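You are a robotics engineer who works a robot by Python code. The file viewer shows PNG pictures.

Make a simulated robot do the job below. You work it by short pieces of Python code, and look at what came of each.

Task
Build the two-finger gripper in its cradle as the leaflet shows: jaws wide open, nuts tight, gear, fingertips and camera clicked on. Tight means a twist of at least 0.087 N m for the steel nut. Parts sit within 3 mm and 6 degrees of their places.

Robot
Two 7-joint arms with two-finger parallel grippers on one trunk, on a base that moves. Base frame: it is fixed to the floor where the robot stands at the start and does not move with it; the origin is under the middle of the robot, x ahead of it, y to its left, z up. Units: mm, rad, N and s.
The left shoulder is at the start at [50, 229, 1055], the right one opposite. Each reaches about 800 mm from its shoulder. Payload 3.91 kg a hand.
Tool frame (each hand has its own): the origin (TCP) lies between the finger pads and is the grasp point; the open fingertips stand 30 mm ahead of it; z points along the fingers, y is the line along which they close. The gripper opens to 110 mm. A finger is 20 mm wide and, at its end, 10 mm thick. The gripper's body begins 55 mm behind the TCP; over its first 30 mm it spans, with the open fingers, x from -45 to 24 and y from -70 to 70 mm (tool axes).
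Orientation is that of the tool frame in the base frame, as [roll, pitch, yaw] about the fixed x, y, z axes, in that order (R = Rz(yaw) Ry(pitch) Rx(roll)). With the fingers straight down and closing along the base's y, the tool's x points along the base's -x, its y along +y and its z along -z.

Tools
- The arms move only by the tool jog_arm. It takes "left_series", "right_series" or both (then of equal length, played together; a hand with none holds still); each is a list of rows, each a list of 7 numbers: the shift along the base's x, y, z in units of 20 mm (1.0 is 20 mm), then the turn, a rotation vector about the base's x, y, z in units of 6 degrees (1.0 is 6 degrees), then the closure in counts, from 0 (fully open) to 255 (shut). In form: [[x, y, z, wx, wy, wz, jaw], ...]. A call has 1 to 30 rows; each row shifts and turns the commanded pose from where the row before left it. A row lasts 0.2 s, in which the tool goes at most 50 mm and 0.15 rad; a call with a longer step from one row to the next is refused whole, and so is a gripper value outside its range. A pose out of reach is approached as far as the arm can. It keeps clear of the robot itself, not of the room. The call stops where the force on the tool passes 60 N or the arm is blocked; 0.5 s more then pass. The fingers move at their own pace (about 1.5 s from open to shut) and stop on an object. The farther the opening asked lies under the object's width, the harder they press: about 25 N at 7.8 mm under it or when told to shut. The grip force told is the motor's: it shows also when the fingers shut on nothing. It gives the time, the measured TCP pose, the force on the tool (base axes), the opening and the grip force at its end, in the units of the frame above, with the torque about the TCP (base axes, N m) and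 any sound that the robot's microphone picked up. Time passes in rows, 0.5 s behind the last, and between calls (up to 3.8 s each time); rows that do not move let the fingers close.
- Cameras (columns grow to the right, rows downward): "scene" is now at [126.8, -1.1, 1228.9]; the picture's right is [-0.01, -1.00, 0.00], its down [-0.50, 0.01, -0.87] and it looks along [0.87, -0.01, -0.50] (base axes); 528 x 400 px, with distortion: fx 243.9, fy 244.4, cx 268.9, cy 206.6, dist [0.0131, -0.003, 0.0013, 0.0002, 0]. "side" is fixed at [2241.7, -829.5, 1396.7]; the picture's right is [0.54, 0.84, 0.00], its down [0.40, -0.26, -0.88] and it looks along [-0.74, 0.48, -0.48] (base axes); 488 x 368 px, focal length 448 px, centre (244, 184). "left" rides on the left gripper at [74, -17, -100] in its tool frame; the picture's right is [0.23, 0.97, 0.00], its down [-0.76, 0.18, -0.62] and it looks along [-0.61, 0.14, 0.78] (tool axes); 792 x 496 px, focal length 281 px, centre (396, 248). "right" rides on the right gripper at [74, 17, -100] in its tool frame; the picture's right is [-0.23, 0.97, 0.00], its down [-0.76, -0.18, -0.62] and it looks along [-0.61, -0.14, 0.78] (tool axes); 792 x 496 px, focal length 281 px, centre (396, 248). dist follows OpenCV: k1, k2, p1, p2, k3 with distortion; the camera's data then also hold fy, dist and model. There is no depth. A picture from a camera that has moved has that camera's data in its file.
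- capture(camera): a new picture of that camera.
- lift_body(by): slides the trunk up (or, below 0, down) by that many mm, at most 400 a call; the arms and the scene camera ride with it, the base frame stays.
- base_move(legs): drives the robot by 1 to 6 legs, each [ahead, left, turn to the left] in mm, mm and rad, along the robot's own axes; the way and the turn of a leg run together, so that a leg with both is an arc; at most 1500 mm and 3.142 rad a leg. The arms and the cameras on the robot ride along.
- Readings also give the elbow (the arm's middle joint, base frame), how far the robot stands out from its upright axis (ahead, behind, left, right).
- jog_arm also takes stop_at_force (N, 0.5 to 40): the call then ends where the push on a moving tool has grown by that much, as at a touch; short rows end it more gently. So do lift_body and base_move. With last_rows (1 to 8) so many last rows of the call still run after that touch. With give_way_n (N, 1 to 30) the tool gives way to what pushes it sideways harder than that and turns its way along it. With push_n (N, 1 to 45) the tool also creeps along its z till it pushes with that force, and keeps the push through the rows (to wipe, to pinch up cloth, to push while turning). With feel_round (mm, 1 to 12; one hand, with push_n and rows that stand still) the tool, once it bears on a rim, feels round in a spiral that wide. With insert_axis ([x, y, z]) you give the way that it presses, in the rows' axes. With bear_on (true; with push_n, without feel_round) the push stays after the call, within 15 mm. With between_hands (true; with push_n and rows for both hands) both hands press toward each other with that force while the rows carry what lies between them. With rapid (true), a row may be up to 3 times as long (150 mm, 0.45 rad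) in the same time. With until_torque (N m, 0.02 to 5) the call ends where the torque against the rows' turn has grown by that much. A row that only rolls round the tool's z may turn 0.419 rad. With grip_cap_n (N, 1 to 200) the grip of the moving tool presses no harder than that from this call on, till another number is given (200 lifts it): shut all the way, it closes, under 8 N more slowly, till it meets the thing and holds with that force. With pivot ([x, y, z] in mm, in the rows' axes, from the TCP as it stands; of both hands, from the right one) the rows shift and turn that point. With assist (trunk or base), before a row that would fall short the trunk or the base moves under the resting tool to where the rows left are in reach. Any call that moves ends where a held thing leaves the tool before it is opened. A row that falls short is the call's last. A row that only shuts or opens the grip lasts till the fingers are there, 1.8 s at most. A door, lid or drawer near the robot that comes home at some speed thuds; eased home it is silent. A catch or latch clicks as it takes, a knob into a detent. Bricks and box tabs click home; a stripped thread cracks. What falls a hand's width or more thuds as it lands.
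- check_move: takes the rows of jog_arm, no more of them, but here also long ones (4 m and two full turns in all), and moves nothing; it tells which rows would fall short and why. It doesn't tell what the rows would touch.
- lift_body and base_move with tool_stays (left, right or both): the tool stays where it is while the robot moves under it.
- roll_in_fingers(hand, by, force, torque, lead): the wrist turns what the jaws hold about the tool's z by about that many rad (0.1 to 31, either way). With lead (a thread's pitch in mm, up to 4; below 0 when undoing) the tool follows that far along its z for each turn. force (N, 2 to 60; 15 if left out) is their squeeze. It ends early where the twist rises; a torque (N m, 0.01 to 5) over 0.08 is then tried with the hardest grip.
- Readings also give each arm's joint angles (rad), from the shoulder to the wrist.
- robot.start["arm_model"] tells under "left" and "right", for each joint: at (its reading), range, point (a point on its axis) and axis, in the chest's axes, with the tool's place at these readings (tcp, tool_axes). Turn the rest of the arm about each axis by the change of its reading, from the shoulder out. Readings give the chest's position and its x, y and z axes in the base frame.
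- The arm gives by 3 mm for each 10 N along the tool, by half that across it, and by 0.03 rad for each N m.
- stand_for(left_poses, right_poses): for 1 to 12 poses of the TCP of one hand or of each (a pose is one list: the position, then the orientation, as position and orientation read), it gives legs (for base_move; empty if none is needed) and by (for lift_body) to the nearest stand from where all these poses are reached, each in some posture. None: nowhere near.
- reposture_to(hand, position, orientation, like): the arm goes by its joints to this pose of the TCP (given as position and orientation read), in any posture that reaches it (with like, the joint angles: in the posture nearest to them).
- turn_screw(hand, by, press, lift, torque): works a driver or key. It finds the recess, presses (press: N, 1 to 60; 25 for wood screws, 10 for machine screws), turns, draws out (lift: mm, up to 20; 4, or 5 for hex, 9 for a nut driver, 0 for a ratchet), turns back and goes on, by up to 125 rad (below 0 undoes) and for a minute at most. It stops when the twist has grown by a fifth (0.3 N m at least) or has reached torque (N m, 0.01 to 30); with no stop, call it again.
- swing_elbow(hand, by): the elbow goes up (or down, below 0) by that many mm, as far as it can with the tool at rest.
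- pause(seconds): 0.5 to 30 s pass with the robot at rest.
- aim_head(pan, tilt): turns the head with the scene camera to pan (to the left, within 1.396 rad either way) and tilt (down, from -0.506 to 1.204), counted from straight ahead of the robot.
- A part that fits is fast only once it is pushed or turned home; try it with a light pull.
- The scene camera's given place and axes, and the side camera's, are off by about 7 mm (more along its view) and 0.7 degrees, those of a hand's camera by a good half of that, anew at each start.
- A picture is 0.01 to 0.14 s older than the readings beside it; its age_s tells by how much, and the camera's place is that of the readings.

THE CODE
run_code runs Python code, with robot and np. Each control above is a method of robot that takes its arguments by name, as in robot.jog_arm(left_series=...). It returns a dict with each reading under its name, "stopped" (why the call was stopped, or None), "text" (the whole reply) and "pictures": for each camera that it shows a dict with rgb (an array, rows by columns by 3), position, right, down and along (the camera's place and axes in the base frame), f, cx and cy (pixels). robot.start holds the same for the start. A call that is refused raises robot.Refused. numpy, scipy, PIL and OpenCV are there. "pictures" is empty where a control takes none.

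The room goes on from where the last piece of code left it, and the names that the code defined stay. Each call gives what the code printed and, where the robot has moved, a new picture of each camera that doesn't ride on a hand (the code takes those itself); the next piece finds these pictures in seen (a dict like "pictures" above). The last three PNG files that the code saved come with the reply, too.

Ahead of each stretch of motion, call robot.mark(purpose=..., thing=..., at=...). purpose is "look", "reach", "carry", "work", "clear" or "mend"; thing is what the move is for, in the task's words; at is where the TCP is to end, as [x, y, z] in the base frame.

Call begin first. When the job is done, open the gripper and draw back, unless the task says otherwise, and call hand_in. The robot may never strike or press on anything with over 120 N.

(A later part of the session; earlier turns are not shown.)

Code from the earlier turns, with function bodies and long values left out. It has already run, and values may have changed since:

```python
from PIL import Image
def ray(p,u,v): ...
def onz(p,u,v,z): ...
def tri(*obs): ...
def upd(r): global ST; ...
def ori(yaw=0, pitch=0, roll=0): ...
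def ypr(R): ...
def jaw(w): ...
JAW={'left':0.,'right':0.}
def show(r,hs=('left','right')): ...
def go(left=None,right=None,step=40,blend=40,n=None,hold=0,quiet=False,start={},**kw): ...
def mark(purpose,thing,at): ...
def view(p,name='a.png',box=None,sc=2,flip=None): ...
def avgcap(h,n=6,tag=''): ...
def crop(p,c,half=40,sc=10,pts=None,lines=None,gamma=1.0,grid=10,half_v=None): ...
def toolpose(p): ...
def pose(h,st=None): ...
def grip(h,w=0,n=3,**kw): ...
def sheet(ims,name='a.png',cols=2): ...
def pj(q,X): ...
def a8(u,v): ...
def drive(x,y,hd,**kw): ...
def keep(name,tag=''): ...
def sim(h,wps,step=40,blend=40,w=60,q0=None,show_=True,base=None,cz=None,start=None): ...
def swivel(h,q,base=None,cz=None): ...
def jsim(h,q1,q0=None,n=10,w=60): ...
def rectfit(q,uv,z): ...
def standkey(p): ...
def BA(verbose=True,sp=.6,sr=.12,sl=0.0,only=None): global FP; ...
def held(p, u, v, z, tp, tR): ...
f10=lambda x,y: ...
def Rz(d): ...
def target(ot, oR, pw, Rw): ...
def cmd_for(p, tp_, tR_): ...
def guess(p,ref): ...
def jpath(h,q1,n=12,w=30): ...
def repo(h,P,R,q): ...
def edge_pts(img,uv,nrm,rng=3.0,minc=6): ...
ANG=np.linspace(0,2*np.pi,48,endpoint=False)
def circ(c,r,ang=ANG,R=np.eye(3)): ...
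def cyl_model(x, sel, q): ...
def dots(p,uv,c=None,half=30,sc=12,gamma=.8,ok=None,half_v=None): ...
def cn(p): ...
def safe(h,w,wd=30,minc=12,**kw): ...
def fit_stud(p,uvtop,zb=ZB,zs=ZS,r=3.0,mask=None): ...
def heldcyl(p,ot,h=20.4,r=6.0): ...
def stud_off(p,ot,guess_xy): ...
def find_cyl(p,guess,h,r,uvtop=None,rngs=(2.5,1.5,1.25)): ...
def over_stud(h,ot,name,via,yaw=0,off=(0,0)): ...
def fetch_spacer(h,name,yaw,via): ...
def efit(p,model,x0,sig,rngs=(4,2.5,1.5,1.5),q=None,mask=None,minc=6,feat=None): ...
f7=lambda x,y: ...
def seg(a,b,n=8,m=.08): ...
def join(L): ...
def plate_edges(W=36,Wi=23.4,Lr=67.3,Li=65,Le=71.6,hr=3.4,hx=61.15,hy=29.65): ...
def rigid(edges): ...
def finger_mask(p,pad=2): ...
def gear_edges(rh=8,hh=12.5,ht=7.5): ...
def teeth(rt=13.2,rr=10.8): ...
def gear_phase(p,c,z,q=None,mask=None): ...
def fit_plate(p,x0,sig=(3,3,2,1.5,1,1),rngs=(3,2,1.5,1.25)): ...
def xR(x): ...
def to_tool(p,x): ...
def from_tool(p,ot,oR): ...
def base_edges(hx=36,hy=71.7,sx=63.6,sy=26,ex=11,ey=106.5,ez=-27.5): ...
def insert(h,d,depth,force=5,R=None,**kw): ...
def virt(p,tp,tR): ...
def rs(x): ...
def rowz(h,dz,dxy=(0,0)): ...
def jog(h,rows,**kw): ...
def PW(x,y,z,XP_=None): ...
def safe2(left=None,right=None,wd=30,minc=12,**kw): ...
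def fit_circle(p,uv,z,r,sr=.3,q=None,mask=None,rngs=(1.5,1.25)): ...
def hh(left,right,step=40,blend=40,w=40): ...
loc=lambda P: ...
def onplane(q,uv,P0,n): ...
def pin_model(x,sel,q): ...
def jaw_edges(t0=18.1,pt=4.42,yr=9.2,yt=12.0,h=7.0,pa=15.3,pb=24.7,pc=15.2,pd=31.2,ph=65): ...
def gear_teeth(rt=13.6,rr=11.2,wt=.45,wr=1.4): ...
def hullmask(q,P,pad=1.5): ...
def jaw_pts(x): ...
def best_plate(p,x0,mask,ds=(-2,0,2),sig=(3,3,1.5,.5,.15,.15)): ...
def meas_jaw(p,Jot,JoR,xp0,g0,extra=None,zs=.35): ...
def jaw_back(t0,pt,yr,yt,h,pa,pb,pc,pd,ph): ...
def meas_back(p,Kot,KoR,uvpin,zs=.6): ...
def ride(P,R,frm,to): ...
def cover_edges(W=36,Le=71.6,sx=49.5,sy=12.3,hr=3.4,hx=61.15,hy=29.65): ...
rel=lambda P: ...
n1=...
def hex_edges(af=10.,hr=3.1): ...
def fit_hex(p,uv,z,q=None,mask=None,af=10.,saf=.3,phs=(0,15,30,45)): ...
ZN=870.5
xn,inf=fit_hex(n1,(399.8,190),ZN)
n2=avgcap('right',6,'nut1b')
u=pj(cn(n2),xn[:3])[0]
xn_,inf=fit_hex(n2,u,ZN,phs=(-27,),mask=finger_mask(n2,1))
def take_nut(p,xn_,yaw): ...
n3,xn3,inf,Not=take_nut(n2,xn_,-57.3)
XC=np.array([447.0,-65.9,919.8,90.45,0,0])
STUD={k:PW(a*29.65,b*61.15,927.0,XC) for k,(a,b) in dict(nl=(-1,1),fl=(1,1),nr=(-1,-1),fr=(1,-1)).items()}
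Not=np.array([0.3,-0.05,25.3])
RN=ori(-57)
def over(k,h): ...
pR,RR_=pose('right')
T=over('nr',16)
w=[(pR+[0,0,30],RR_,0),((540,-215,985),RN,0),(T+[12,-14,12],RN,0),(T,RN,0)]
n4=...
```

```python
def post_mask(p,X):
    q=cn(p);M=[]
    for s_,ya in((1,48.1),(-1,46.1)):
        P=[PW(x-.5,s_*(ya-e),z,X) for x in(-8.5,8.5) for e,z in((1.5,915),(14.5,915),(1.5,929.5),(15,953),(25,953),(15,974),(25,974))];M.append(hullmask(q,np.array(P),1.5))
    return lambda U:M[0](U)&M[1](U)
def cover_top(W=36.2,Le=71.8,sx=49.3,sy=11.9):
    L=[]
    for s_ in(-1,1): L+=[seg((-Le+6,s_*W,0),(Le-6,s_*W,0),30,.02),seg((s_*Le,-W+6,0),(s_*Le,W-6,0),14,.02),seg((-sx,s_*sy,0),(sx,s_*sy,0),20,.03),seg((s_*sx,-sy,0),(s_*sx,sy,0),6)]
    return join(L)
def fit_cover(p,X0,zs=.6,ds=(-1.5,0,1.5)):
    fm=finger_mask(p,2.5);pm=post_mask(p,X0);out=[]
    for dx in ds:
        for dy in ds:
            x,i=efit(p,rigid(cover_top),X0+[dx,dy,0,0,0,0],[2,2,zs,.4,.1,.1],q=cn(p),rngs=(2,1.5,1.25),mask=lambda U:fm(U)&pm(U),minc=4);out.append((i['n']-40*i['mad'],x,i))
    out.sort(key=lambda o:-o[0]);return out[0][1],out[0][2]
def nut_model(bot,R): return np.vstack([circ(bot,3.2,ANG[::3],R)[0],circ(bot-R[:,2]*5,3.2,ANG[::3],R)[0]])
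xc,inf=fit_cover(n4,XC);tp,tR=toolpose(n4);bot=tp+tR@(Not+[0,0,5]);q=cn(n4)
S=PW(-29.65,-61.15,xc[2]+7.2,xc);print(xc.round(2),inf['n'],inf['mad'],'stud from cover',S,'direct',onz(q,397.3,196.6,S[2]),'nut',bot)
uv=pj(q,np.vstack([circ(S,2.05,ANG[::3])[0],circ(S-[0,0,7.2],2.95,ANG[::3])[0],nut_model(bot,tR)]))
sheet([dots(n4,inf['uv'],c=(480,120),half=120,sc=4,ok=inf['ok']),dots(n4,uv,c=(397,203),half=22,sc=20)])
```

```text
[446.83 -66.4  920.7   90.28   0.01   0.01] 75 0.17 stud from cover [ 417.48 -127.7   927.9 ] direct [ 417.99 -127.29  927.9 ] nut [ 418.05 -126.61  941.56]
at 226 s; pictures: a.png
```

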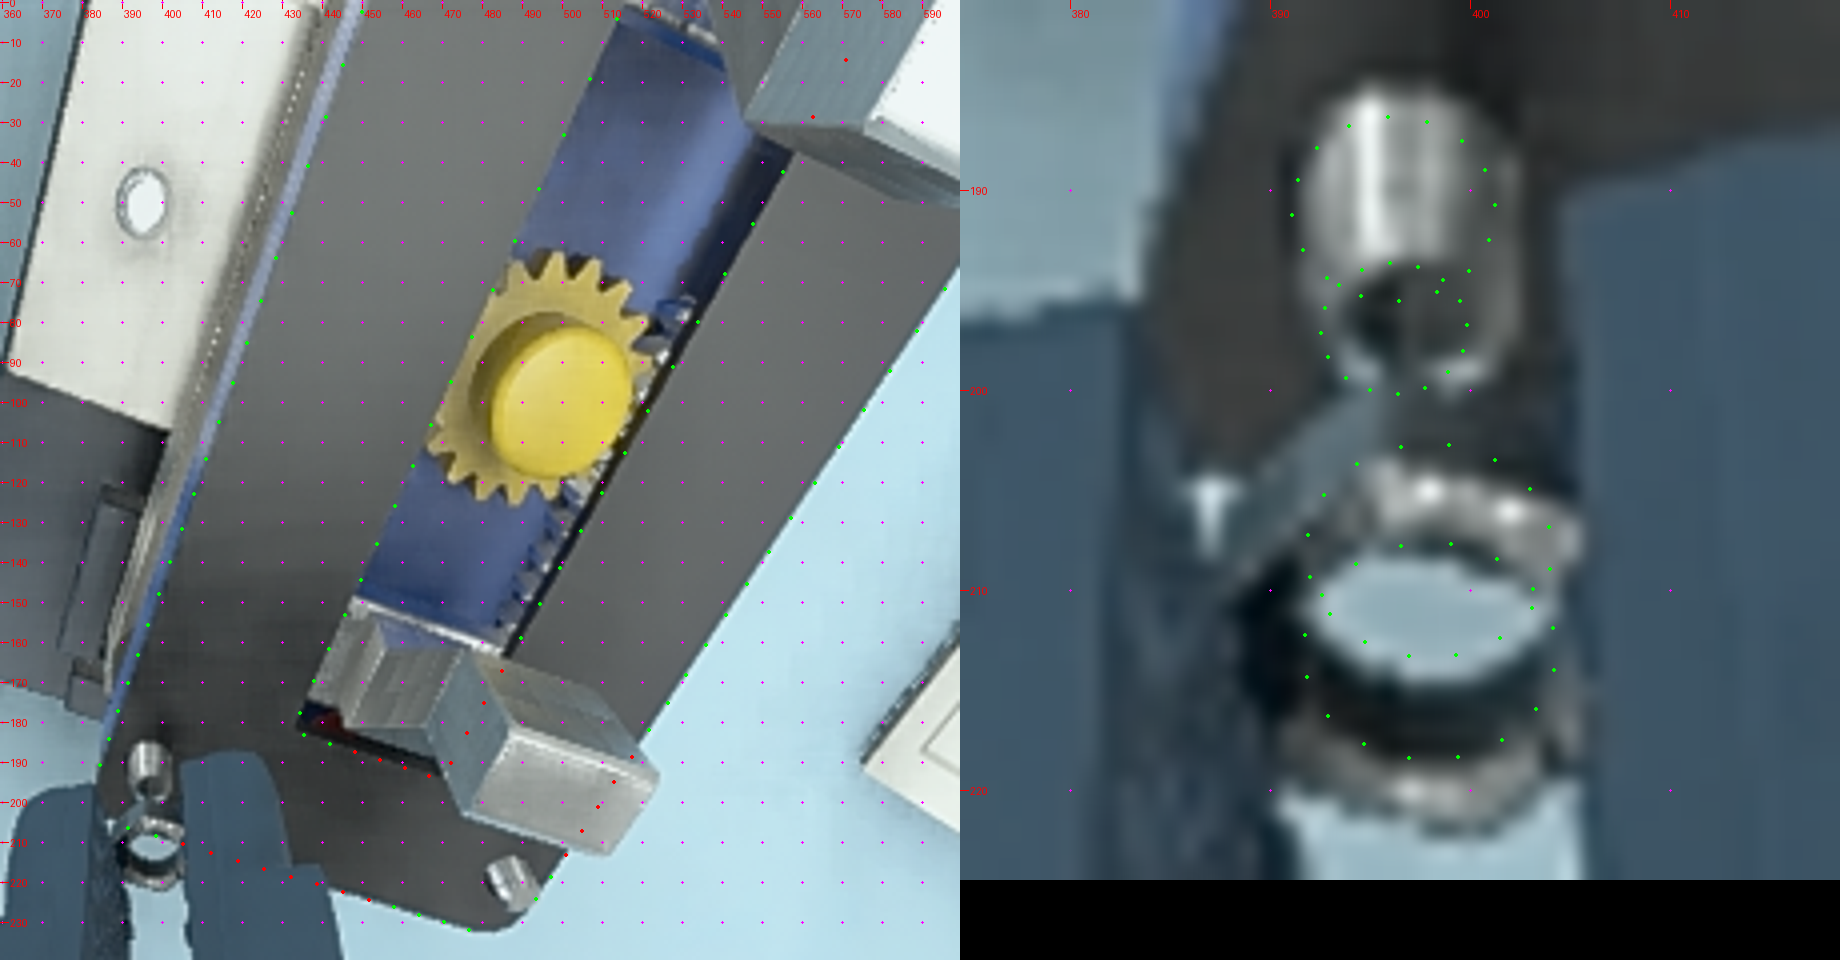

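```python
dS_={'nr':np.array([0.51,0.41,0])}
pR,RR_=pose('right')
r=go(right=[(pR+[0.05,-0.8,-12.8],ori(-57),0)],n=3)
n5=avgcap('right',6,'nut over nr 2')
def look_stud(p,k,X0,Not,show_=True):
    xc,inf=fit_cover(p,X0);tp,tR=toolpose(p);bot=tp+tR@(Not+[0,0,4]);q=cn(p);a,b=dict(nl=(-1,1),fl=(1,1),nr=(-1,-1),fr=(1,-1))[k]
    S=PW(a*29.65,b*61.15,xc[2]+7.2,xc)+dS_.get(k,0);print('cover',xc.round(2),inf['n'],inf['mad'],'stud',S,'stud-nut',(S-bot).round(2))
    uv=pj(q,np.vstack([circ(S,2.05,ANG[::3])[0],circ(S-[0,0,7.2],2.95,ANG[::3])[0],circ(bot,3.2,ANG[::3],tR)[0],circ(bot-tR[:,2]*4,3.2,ANG[::3],tR)[0]]))
    if show_: sheet([dots(p,inf['uv'],c=inf['uv'][inf['ok']].mean(0),half=120,sc=4,ok=inf['ok']),dots(p,uv,c=(397,205),half=22,sc=20)])
    return xc,S,bot
xc,S,bot=look_stud(n5,'nr',xc,Not)
```

```text
right pos [ 419.4 -126.3  959.7] ypr [-57.27   0.11   0.03] F [-0.7 -0.8 -0.2] T [-0.   -0.01  0.02] w 9.5 gf 16.2 elb [ 613. -352. 1199.] q [1.536, 1.26, -1.77, 2.395, -1.751, 1.424, 0.209]
t 227.0 stopped None base [  68.96 -313.19    1.2 ] chest z 1206.0 {"right joints allow a turn about the tool's z of": [2.793, -3.142]}
cover [446.23 -65.82 921.55  90.32   0.01   0.04] 66 0.21 stud [ 417.44 -126.73  928.75] stud-nut [-1.21 -0.02 -2.48]
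at 227 s; pictures: scene, side, a.png
```

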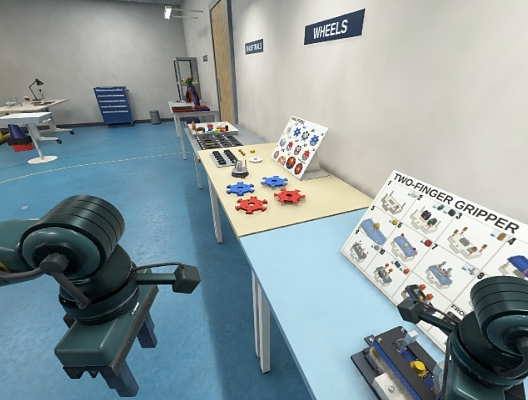

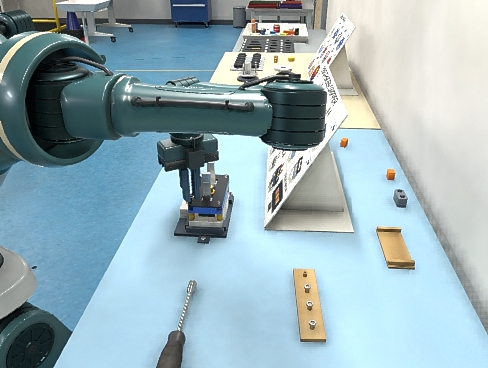

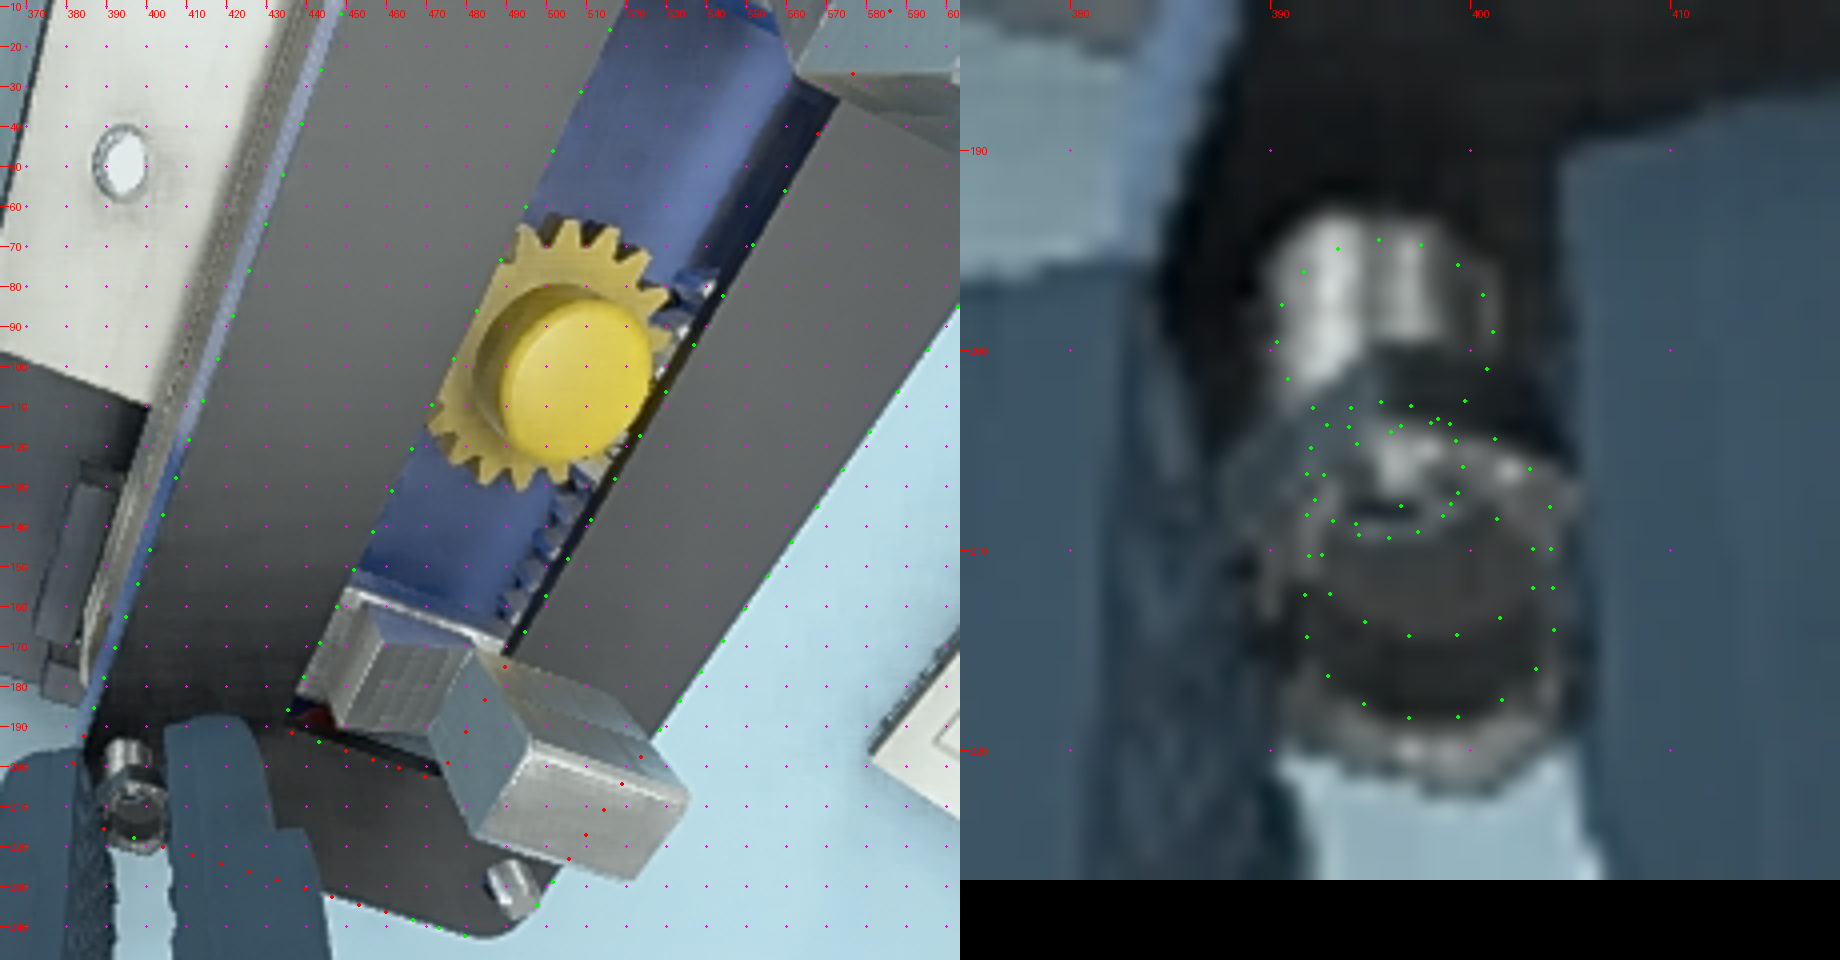

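```python
r=insert('right',(-1.2,-0.05),7,force=3)
n6=avgcap('right',6,'nut on nr');xc,S,bot=look_stud(n6,'nr',xc,Not)
```

```text
right pos [ 418.3 -127.7  953.3] ypr [-56.93   0.11   0.09] F [0.6 0.2 0.4] T [0.02 0.03 0.  ] w 9.5 gf 16.5 elb [ 617. -349. 1196.] q [1.52, 1.255, -1.777, 2.393, -1.77, 1.412, 0.211]
t 228.5 stopped stopped in row 4 (right hand): the force on the tool changed by as much as was asked; the commanded pose now lies on the row's line, as far along as the tool got base [  68.96 -313.19    1.2 ] chest z 1205.9 {"right joints allow a turn about the tool's z of": [2.793, -3.142], 'stopped in row 4 (right hand)': "the force on the tool changed by as much as was asked; the commanded pose now lies on the row's line, as far along as the tool got"}
went [-0.93 -1.07 -6.42] [-56.85   0.1    0.03]
cover [446.3  -66.41 921.09  90.4    0.01   0.1 ] 67 0.29 stud [ 417.58 -127.35  928.29] stud-nut [-0.1   0.47  3.48]
at 229 s; pictures: scene, side, a.png
```

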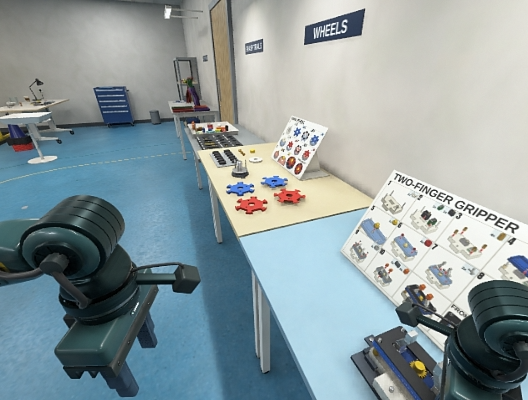

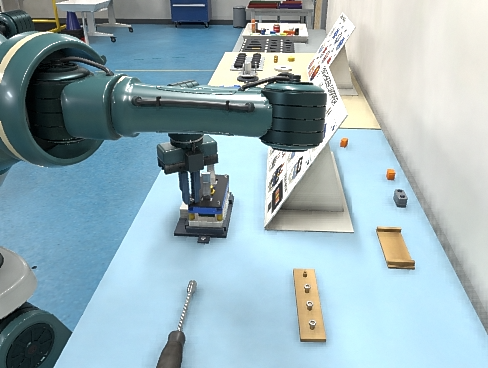

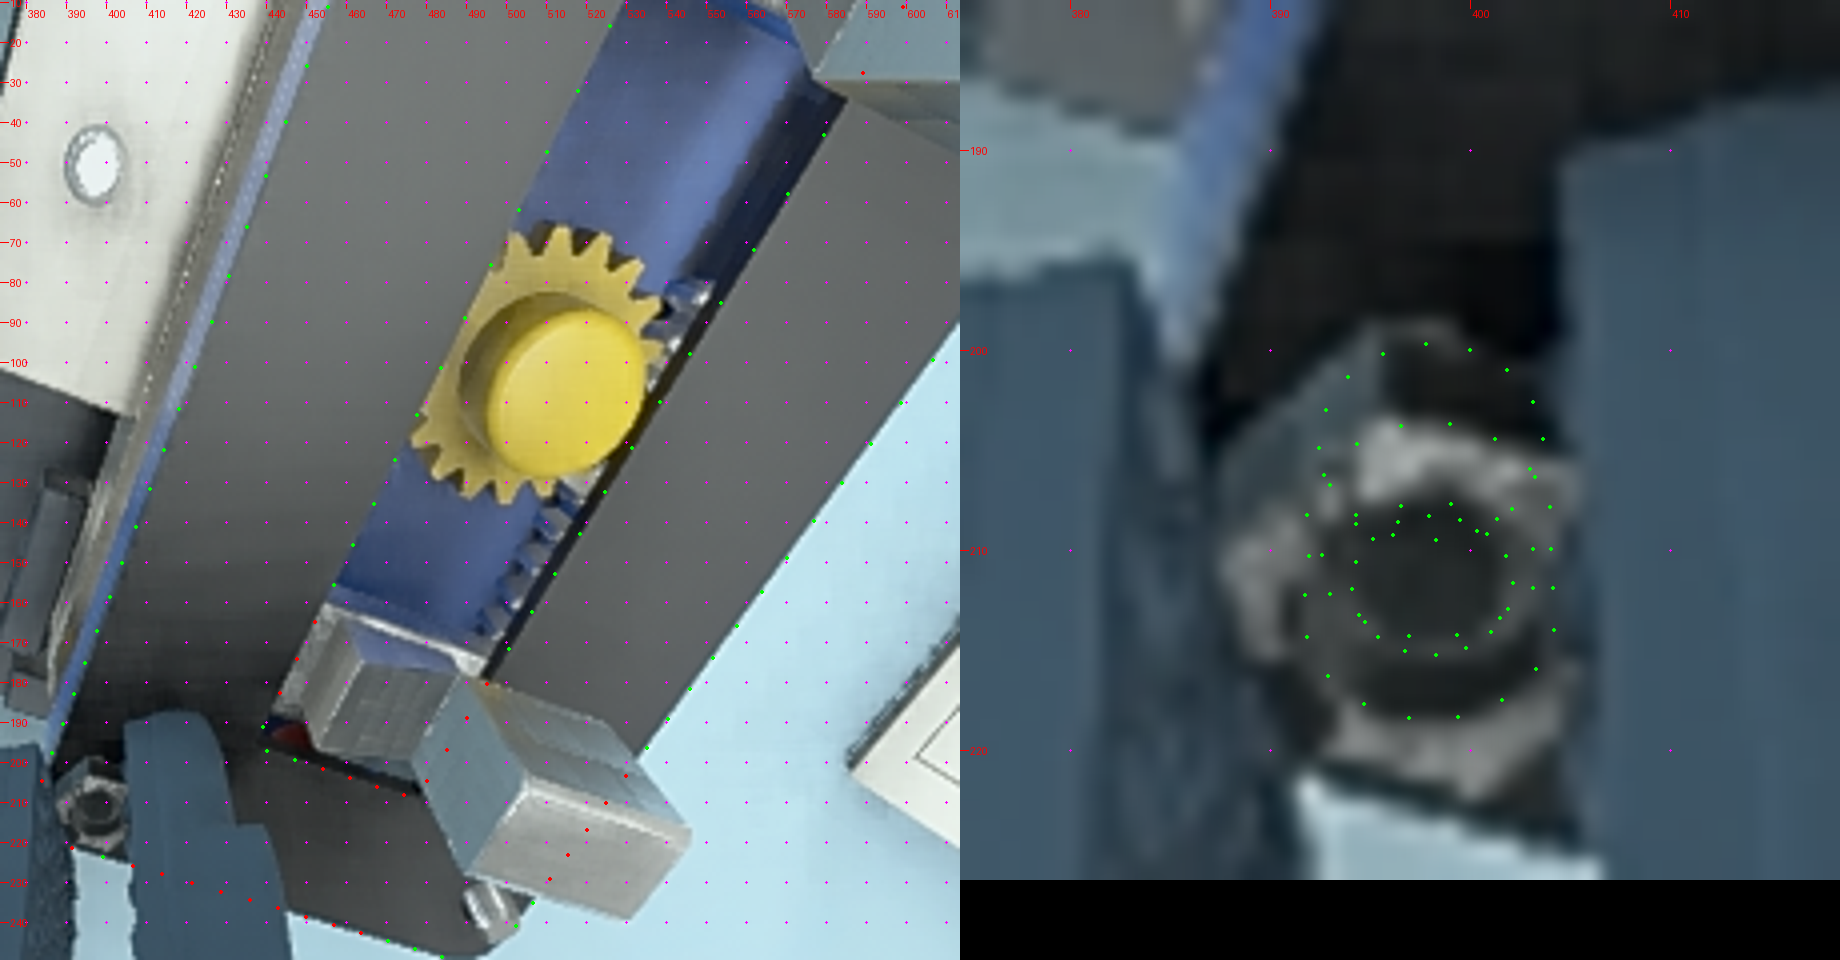

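```python
mark('work','nut',pose('right')[0]-[0,0,3])
r=upd(robot.roll_in_fingers(hand='right',by=9.4,force=15,lead=1.0));show(r,['right']);print(r['text'][-500:])
n7=avgcap('right',6,'nut rolled');view(n7,'b.png',sc=1.5);sheet([crop(n7,(397,207),26,18,gamma=.7)])
```

```text
right pos [ 419.  -126.   952.5] ypr [-55.5    0.17  -0.38] F [ 0.7 -0.6  0.5] T [-0.01 -0.01  0.03] w 16.8 gf 0.0 elb [ 605. -357. 1138.] q [0.922, 1.225, -1.121, 2.384, -1.826, 1.609, 0.138]
t 261.0 stopped None base [  68.96 -313.19    1.2 ] chest z 1203.6 {'left_mean force': [0.14, -0.02, 0.03], 'right_mean force': [-0.05, -0.16, -0.14], 'fingers rolled': 9.407, 'strokes': 5}
rque: [0.0, -0.01, 0.03]
right_gripper_width: 16.8
right_gripper_force: 0.0
right_joint angles: [0.922, 1.225, -1.121, 2.384, -1.826, 1.609, 0.138]
right_elbow: [1805.6, -493.8, 1138.2]
trunk travel left (down, up): [-426.0, 77.0]
robot x, y, heading: [1443.3, -890.9, 2.113]
stands out: [385.0, 295.0, 531.0, 579.0]
chest position: [1448.7, -890.5, 1203.6]
chest axes: [[-0.5188, 0.8549, 0.0], [-0.8549, -0.5188, 0.0], [0.0, 0.0, 1.0]]
head pan, tilt: [-0.01, 0.524]
fingers rolled: 9.407
strokes: 5
at 261 s; pictures: scene, side, b.png, a.png
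```

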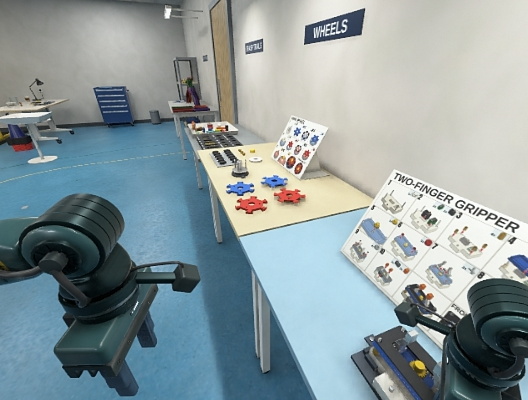

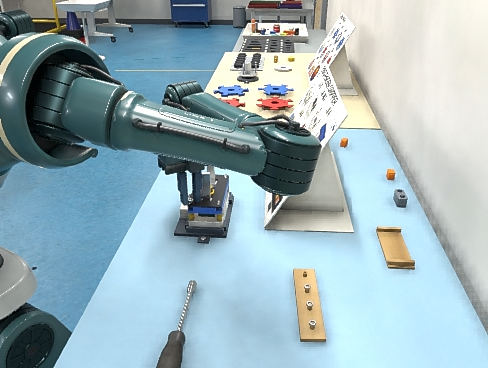

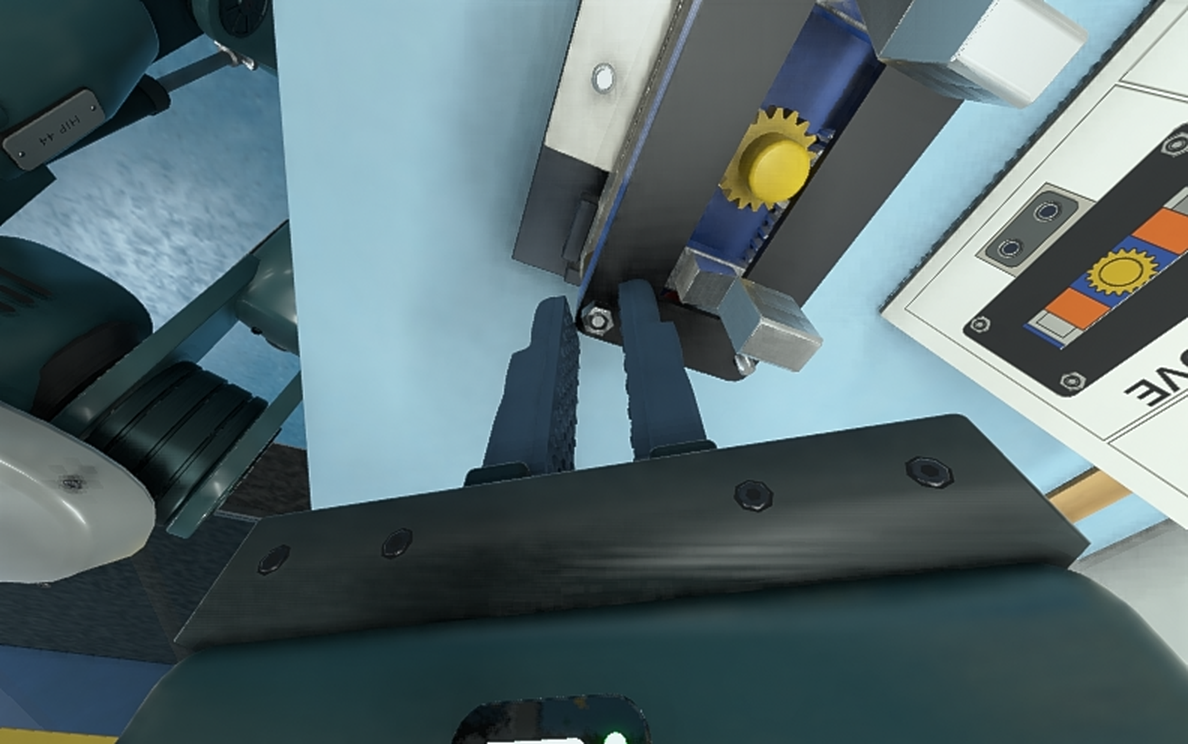

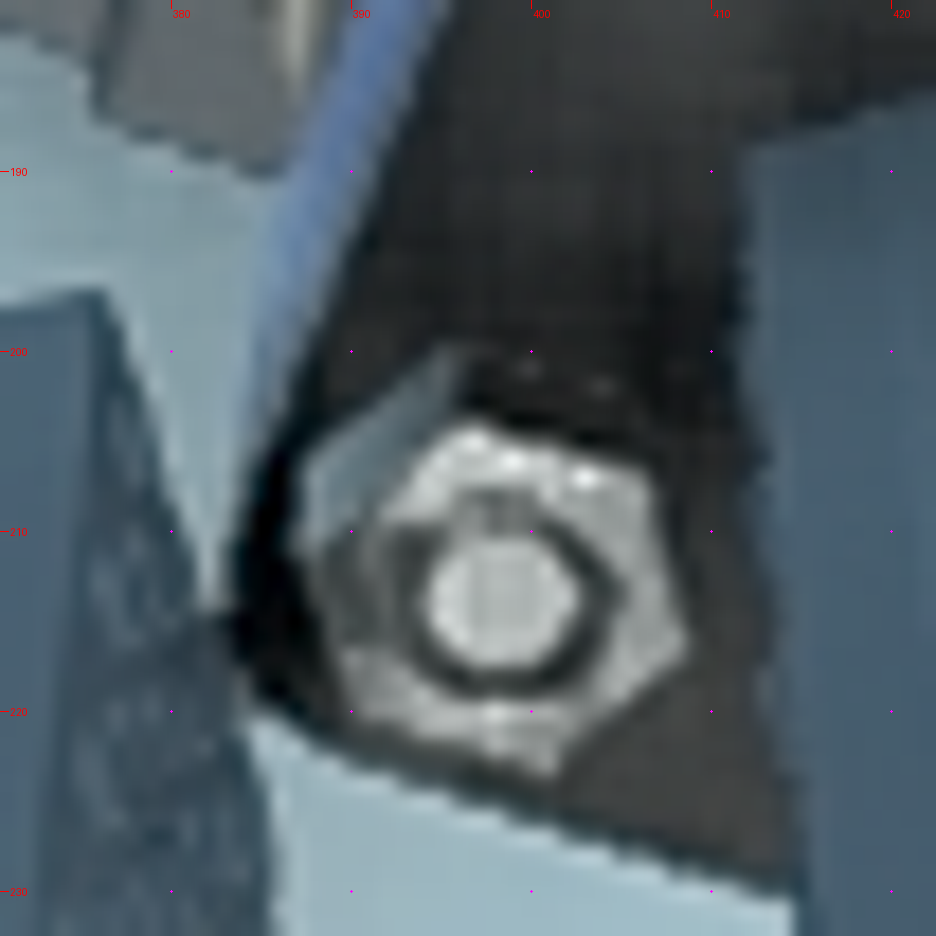

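```python
def nut_state(p,k,X0,uv0=(398,213.5),show_=True):
    xc,inf=fit_cover(p,X0);tp,tR=toolpose(p);q=cn(p);zs=xc[2]+7.2
    st,rs,m=fit_circle(p,uv0,zs,2.1);xh,ih=fit_hex(p,uv0,zs,mask=finger_mask(p,.5))
    o,d=ray(q,*pj(q,xh[:3])[0]);t=((st[:2]-o[:2])@d[:2])/(d[:2]@d[:2]);top=o+d*t
    print('cover',xc.round(2),inf['n'],inf['mad'],'stud in tool',(tR.T@(st-tp)).round(2),'r',round(rs,2),'nut top over cover',round(top[2]-xc[2],2),'hex',xh[3].round(1),ih['mad'],'tips over cover',round(tp[2]-30-xc[2],2),'tilt',ypr(tR).round(2))
    if show_: sheet([dots(p,np.vstack([ih['uv'],pj(q,circ(st,rs,ANG[::3])[0])]),c=(397,210),half=22,sc=20,gamma=.7)])
    return xc,st,top,xh
xc,st,top,xh=nut_state(n7,'nr',xc)
print(toolpose(n6)[0][2]-30-921.09)
```

```text
cover [445.19 -67.18 921.79  90.45   0.02   0.14] 68 0.27 stud in tool [ 0.45  0.15 24.2 ] r 2.06 nut top over cover 7.18 hex -24.4 0.19 tips over cover 1.41 tilt [-55.51   0.24  -0.6 ]
3.023029078681475
at 261 s; pictures: a.png
```

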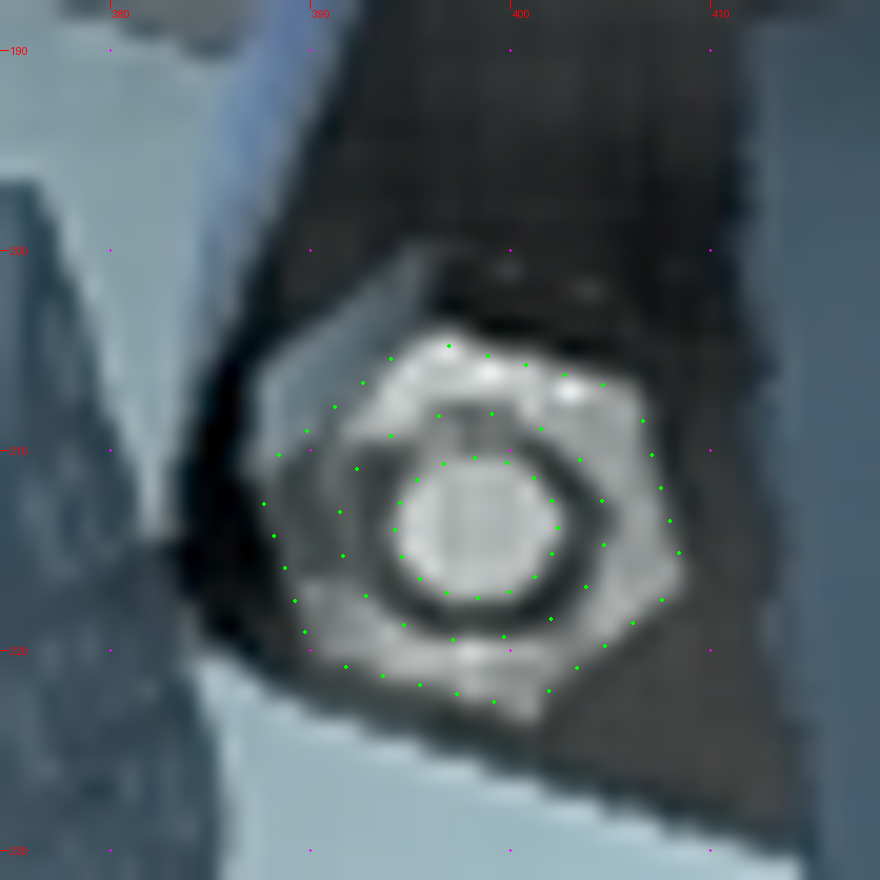

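```python
JAW['right']=jaw(17)
pR,RR_=pose('right')
r=go(right=[(pR+RR_@[0.4,0.15,0]+[0,0,2.1],ori(-55.5),17)],n=2)
r=upd(robot.roll_in_fingers(hand='right',by=26,force=15,lead=1.0,torque=0.14));show(r,['right']);print(r['text'][-500:])
n8=avgcap('right',6,'nut tight nr');sheet([Image.fromarray(n8['rgb']),crop(n8,(397,207),26,18,gamma=.7)])
```

```text
right pos [ 418.4 -124.5  952.7] ypr [-55.5    0.06  -0.21] F [-0.1 -1.1 -1.1] T [-0.06  0.01  0.02] w 16.8 gf 0.1 elb [ 608. -359. 1138.] q [0.923, 1.227, -1.117, 2.388, -1.827, 1.607, 0.138]
t 261.7 stopped None base [  68.96 -313.19    1.2 ] chest z 1203.6 {"right joints allow a turn about the tool's z of": [2.793, -3.142]}
right pos [ 417.8 -127.5  951.5] ypr [164.3   -0.     0.03] F [-0.5  0.1  0.1] T [ 0.03 -0.02  0.02] w 17.3 gf 0.0 elb [ 583. -368. 1074.] q [0.494, 1.087, -0.639, 2.391, -1.93, 1.815, 2.519]
t 323.6 stopped the twist at the wrist rose to the torque asked for base [  68.96 -313.19    1.2 ] chest z 1203.6 {'left_mean force': [0.1, 0.42, -0.05], 'right_mean force': [-0.08, -0.15, 0.07], 'fingers rolled': 17.925, 'strokes': 8}
per_force: 0.0
right_joint angles: [0.494, 1.087, -0.639, 2.391, -1.93, 1.815, 2.519]
right_elbow: [1801.2, -518.0, 1073.7]
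trunk travel left (down, up): [-424.0, 79.0]
robot x, y, heading: [1443.3, -890.9, 2.113]
stands out: [373.0, 295.0, 531.0, 568.0]
chest position: [1448.7, -890.5, 1203.6]
chest axes: [[-0.5188, 0.8549, 0.0], [-0.8549, -0.5188, 0.0], [0.0, 0.0, 1.0]]
head pan, tilt: [-0.01, 0.524]
fingers rolled: 17.925
strokes: 8
stopped: the twist at the wrist rose to the torque asked for
at 324 s; pictures: scene, side, a.png
```

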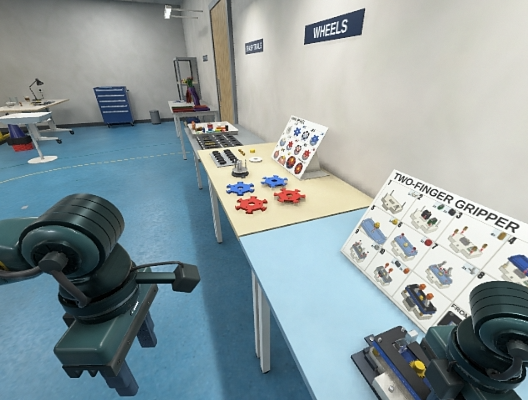

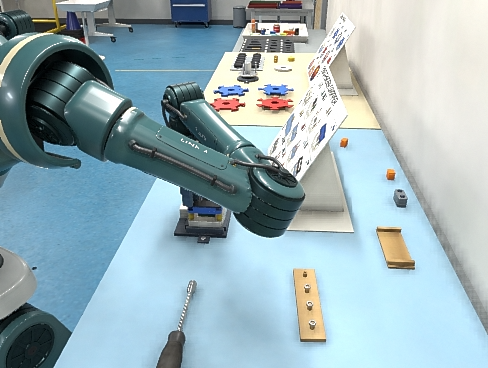

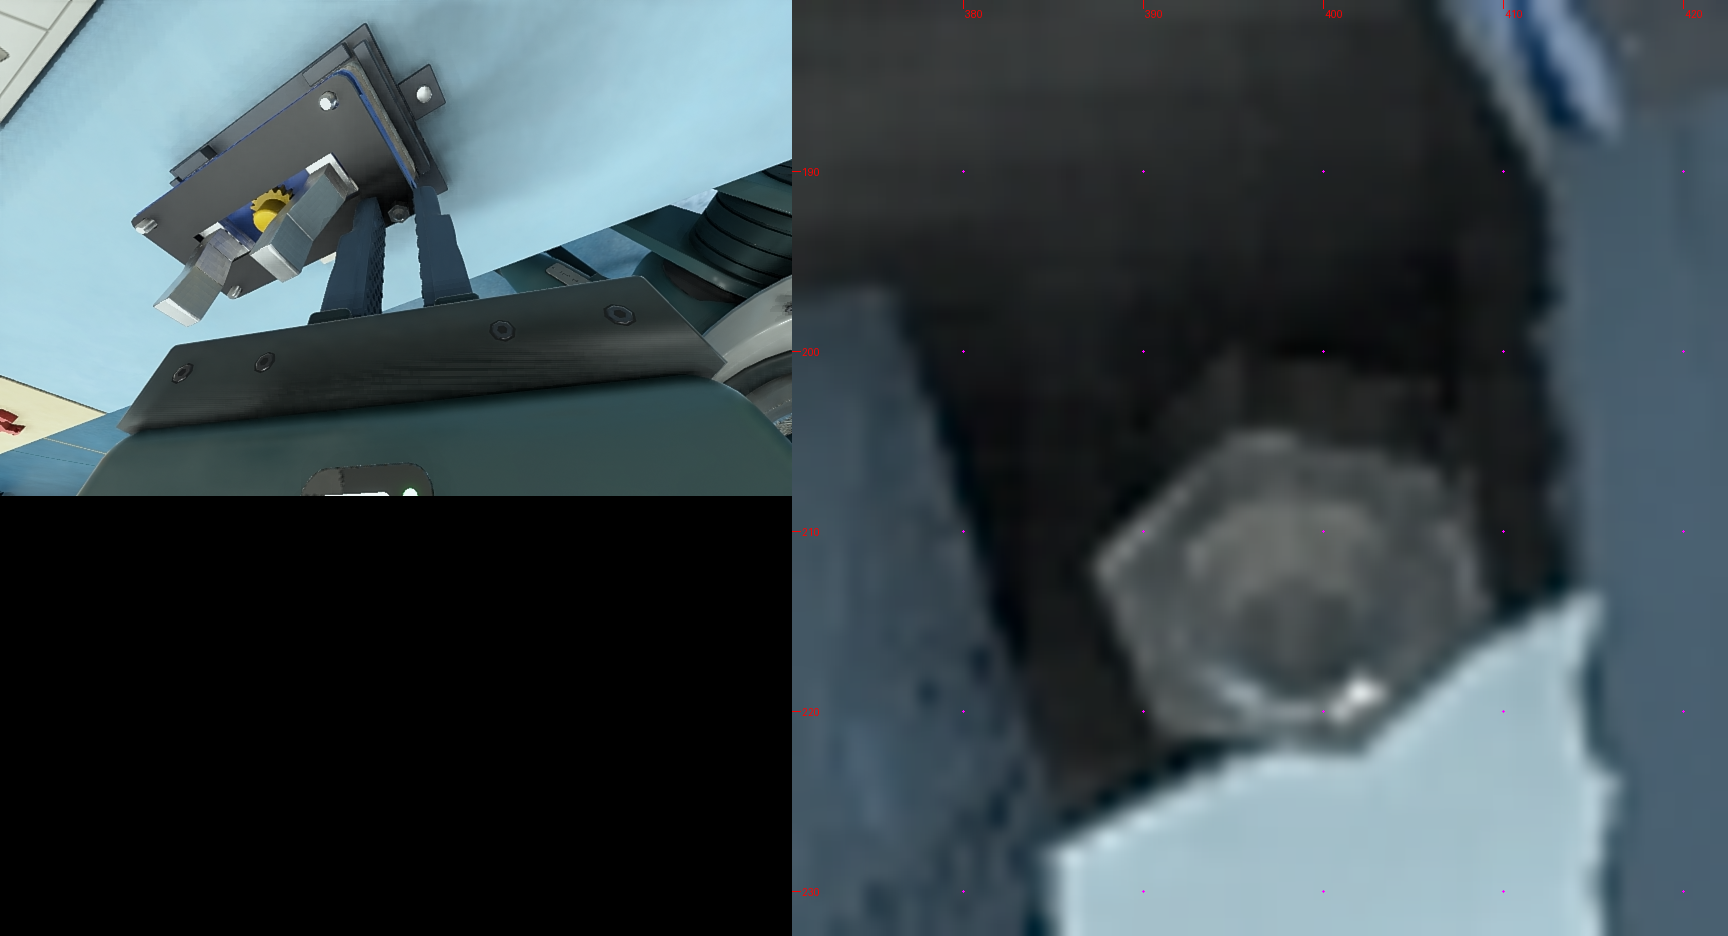

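```python
xc,inf=fit_cover(n8,XC+[0,0,.7,0,0,0],ds=(-2,-1,0,1,2));tp,tR=toolpose(n8);q=cn(n8);print(xc.round(2),inf['n'],inf['mad'],'tips over cover',tp[2]-30-xc[2],tp,ypr(tR))
S=PW(-29.65,-61.15,xc[2]+7.2,xc);print('stud in tool',tR.T@(S-tp))
xh,ih=fit_hex(n8,(398.3,213.3),xc[2]+4.7,mask=finger_mask(n8,.5));print(xh.round(2),ih['mad'],S,onz(q,398.6,215.8,S[2]))
sheet([dots(n8,inf['uv'],c=(290,170),half=160,half_v=130,sc=4,ok=inf['ok']),dots(n8,np.vstack([ih['uv'],pj(q,circ(S,2.05,ANG[::3])[0])]),c=(397,210),half=18,sc=16,gamma=.6)])
```

```text
[445.74 -66.66 921.63  90.47  -0.05  -0.08] 91 0.27 tips over cover 0.017983768501494524 [ 417.03 -127.37  951.65] [164.37  -0.12  -0.  ]
stud in tool [-0.28  0.77 22.82]
[ 416.96 -127.45  926.33   19.69   -0.      0.     10.13    3.2 ] 0.12 [ 416.6  -128.06  928.83] [ 417.2  -127.65  928.83]
at 324 s; pictures: a.png
```

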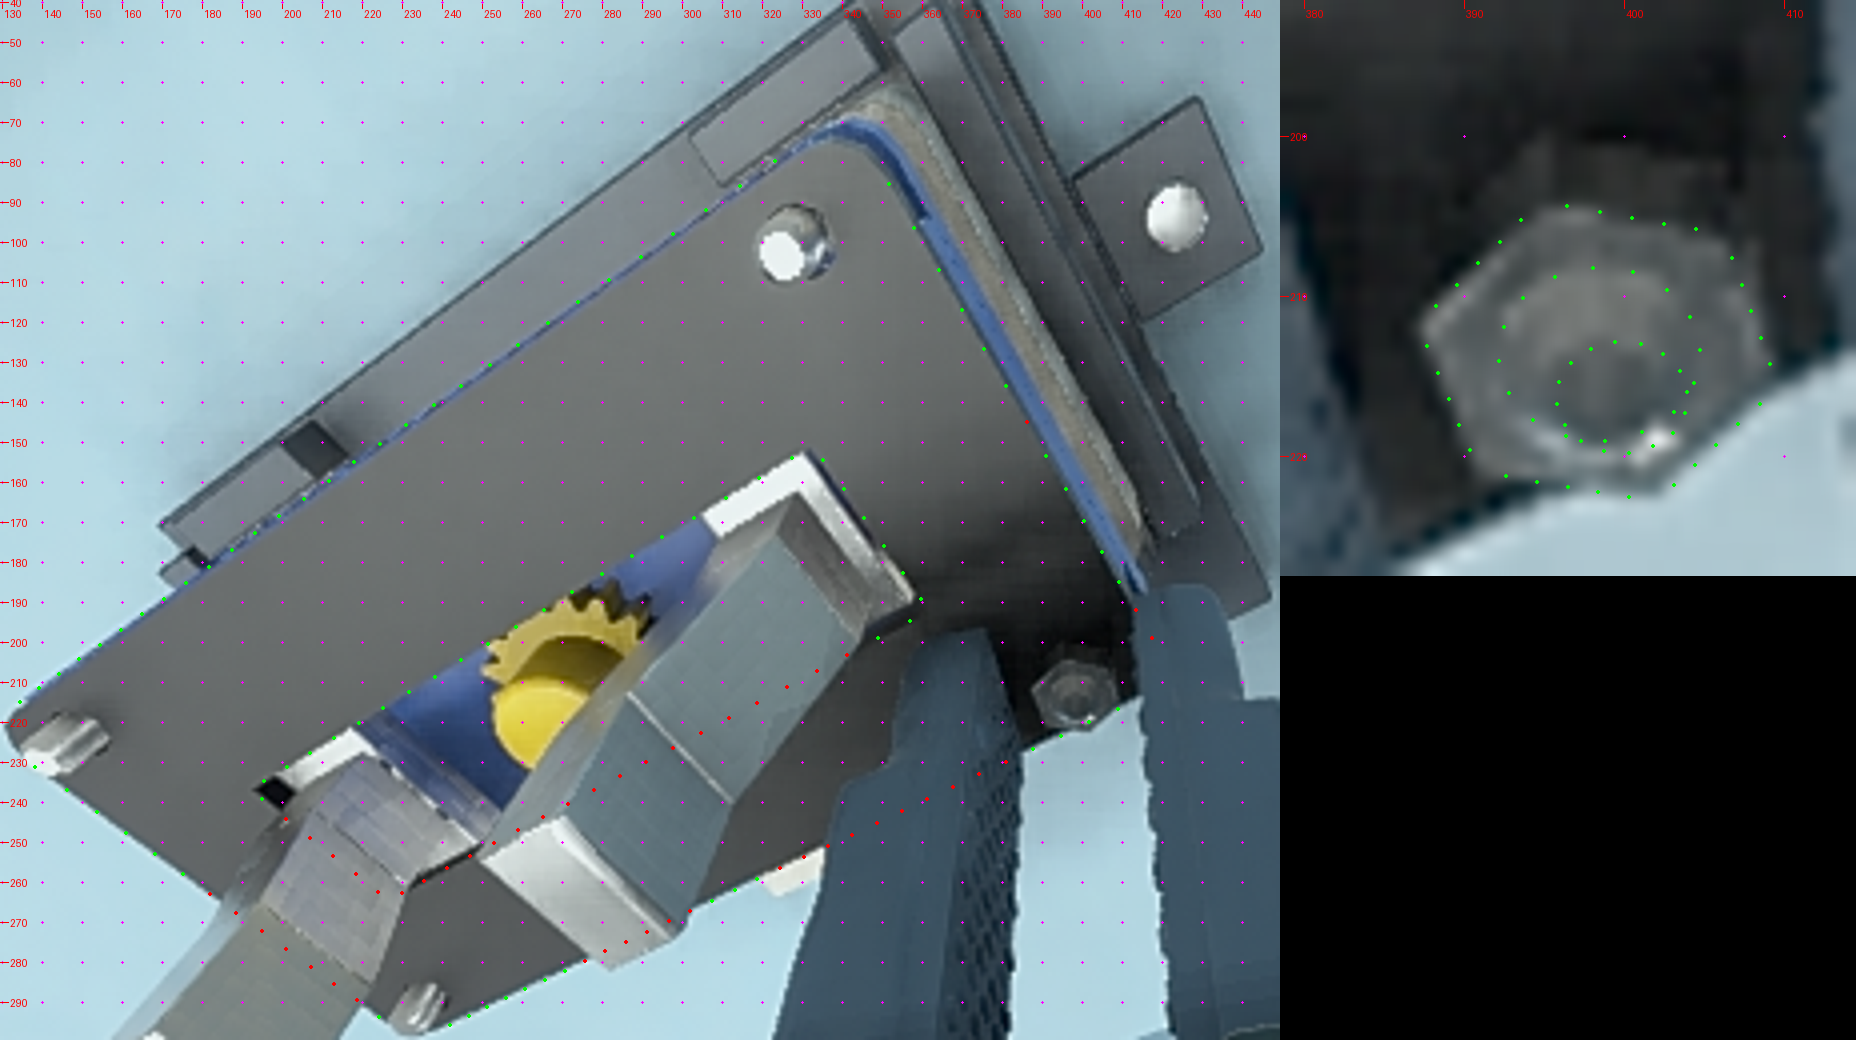

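```python
ZN=871.3;NUTS=[np.array(v,float) for v in[(652.5,-265.7,ZN),(654.9,-307.3,ZN),(657.4,-349.2,ZN),(659.9,-391.1,ZN)]];RN=ori(-56.8)
def to_nut(i,via):
    pR,RR_=pose('right');y0=ypr(RR_)[0];y0=y0-360 if y0>30 else y0;ym=lambda f:ori(y0+(-56.8-y0)*f)
    w=[(pR+[0,0,via[0]],RR_,17)]+[(P,ym(f),20) for P,f in via[1:]]+[(NUTS[i]+[-8,4,58],RN,20),(NUTS[i]+[0,0,32],RN,20)]
    return w
w=to_nut(1,[30,((470,-190,985),.3),((570,-265,960),.7)])
sim('right',w,step=40,blend=20,w=20)
if safe('right',w,wd=20,step=40,blend=20):
    mark('reach','nut',NUTS[1]+[0,0,26])
    r=go(right=w,step=40,blend=20)
    m1=avgcap('right',6,'nut2a');u=pj(cn(m1),NUTS[1])[0]
    xn_,inf=fit_hex(m1,u,ZN,phs=(-27,),mask=finger_mask(m1,1));print(xn_.round(2),inf['mad'],inf['n'],to_tool(m1,xn_[:6])[0])
    sheet([dots(m1,inf['uv'],half=30,sc=14,ok=inf['ok'])])
```

```text
0 [ 417. -127.  961.] [ 0.51  1.1  -0.62  2.41 -1.89  1.83  2.52] 0.0 [160.0, 191.0, 298.0] [ 585. -366. 1080.]
1 [ 418. -128.  978.] [ 0.55  1.1  -0.59  2.42 -1.83  1.87  2.53] 0.0 [168.0, 193.0, 296.0] [ 587. -362. 1085.]
2 [ 424. -136.  982.] [ 0.53  1.16 -0.57  2.43 -1.8   1.84  2.43] 0.0 [166.0, 199.0, 292.0] [ 591. -374. 1096.]
3 [ 434. -147.  983.] [ 0.49  1.25 -0.54  2.45 -1.77  1.77  2.26] 0.0 [156.0, 208.0, 287.0] [ 596. -394. 1117.]
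4 [ 443. -158.  983.] [ 0.45  1.36 -0.52  2.46 -1.74  1.68  2.1 ] 0.0 [147.0, 216.0, 285.0] [ 598. -414. 1143.]
5 [ 453. -169.  984.] [ 0.41  1.48 -0.51  2.48 -1.7   1.57  1.93] 0.0 [139.0, 222.0, 284.0] [ 599. -432. 1176.]
6 [ 462. -181.  985.] [ 0.4   1.61 -0.54  2.48 -1.67  1.45  1.75] 0.0 [132.0, 218.0, 288.0] [ 595. -448. 1212.]
7 [ 473. -192.  984.] [ 0.4   1.73 -0.6   2.48 -1.64  1.34  1.57] 0.0 [125.0, 212.0, 295.0] [ 588. -461. 1244.]
8 [ 486. -202.  981.] [ 0.41  1.82 -0.67  2.47 -1.62  1.24  1.37] 0.0 [116.0, 203.0, 304.0] [ 579. -470. 1269.]
9 [ 499. -212.  978.] [ 0.43  1.9  -0.74  2.45 -1.6   1.16  1.17] 0.0 [107.0, 195.0, 313.0] [ 570. -478. 1288.]
10 [ 513. -222.  974.] [ 0.44  1.95 -0.8   2.43 -1.59  1.09  0.96] 0.0 [100.0, 188.0, 321.0] [ 562. -485. 1302.]
11 [ 526. -232.  971.] [ 0.45  2.   -0.87  2.4  -1.57  1.04  0.76] 0.0 [95.0, 181.0, 323.0] [ 555. -490. 1313.]
12 [ 540. -242.  968.] [ 0.46  2.04 -0.92  2.37 -1.55  0.99  0.56] 0.0 [91.0, 176.0, 311.0] [ 549. -494. 1321.]
13 [ 553. -252.  964.] [ 0.47  2.07 -0.98  2.34 -1.53  0.95  0.35] 0.0 [89.0, 172.0, 298.0] [ 544. -498. 1327.]
14 [ 567. -262.  961.] [ 0.48  2.09 -1.02  2.3  -1.51  0.92  0.15] 0.0 [88.0, 169.0, 286.0] [ 540. -501. 1331.]
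15 [ 581. -270.  956.] [ 0.49  2.09 -1.07  2.26 -1.5   0.9  -0.05] 0.0 [87.0, 165.0, 276.0] [ 538. -503. 1331.]
16 [ 594. -277.  950.] [ 0.49  2.09 -1.1   2.21 -1.48  0.88 -0.24] 0.0 [87.0, 161.0, 260.0] [ 539. -504. 1330.]
17 [ 608. -284.  945.] [ 0.5   2.08 -1.13  2.16 -1.46  0.87 -0.43] 0.0 [88.0, 159.0, 242.0] [ 540. -505. 1327.]
18 [ 622. -291.  939.] [ 0.51  2.07 -1.17  2.11 -1.44  0.86 -0.62] 0.0 [91.0, 157.0, 225.0] [ 541. -505. 1324.]
19 [ 636. -298.  934.] [ 0.52  2.06 -1.2   2.06 -1.42  0.85 -0.81] 0.0 [96.0, 157.0, 210.0] [ 543. -506. 1319.]
20 [ 646. -303.  928.] [ 0.53  2.05 -1.22  2.02 -1.41  0.84 -0.94] 0.0 [99.0, 158.0, 200.0] [ 545. -506. 1315.]
21 [ 652. -306.  913.] [ 0.52  2.01 -1.25  1.98 -1.42  0.81 -0.97] 0.0 [97.0, 157.0, 194.0] [ 551. -502. 1307.]
22 [ 655. -307.  903.] [ 0.51  1.99 -1.26  1.96 -1.43  0.8  -0.97] 0.0 [96.0, 157.0, 192.0] [ 554. -500. 1301.]
23 rows: every row is in reach
min clearance 87 at 16 q [ 0.51  1.99 -1.26  1.96 -1.43  0.8  -0.97]
right pos [ 656.2 -306.5  903.2] ypr [-57.16   0.06  -0.09] F [ 0.4  0.4 -0.4] T [-0.01  0.02 -0.04] w 19.5 gf 0.1 elb [ 560. -497. 1305.] q [0.475, 1.986, -1.232, 1.957, -1.426, 0.792, -0.956]
t 328.7 stopped None base [  68.96 -313.19    1.2 ] chest z 1203.4 {"right joints allow a turn about the tool's z of": [4.014, -1.92]}
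[ 655.69 -307.3   871.3   -27.29    0.      0.      9.72    3.37] 0.21 45 [ 0.29 -0.88 32.57]
at 329 s; pictures: scene, side, a.png
```

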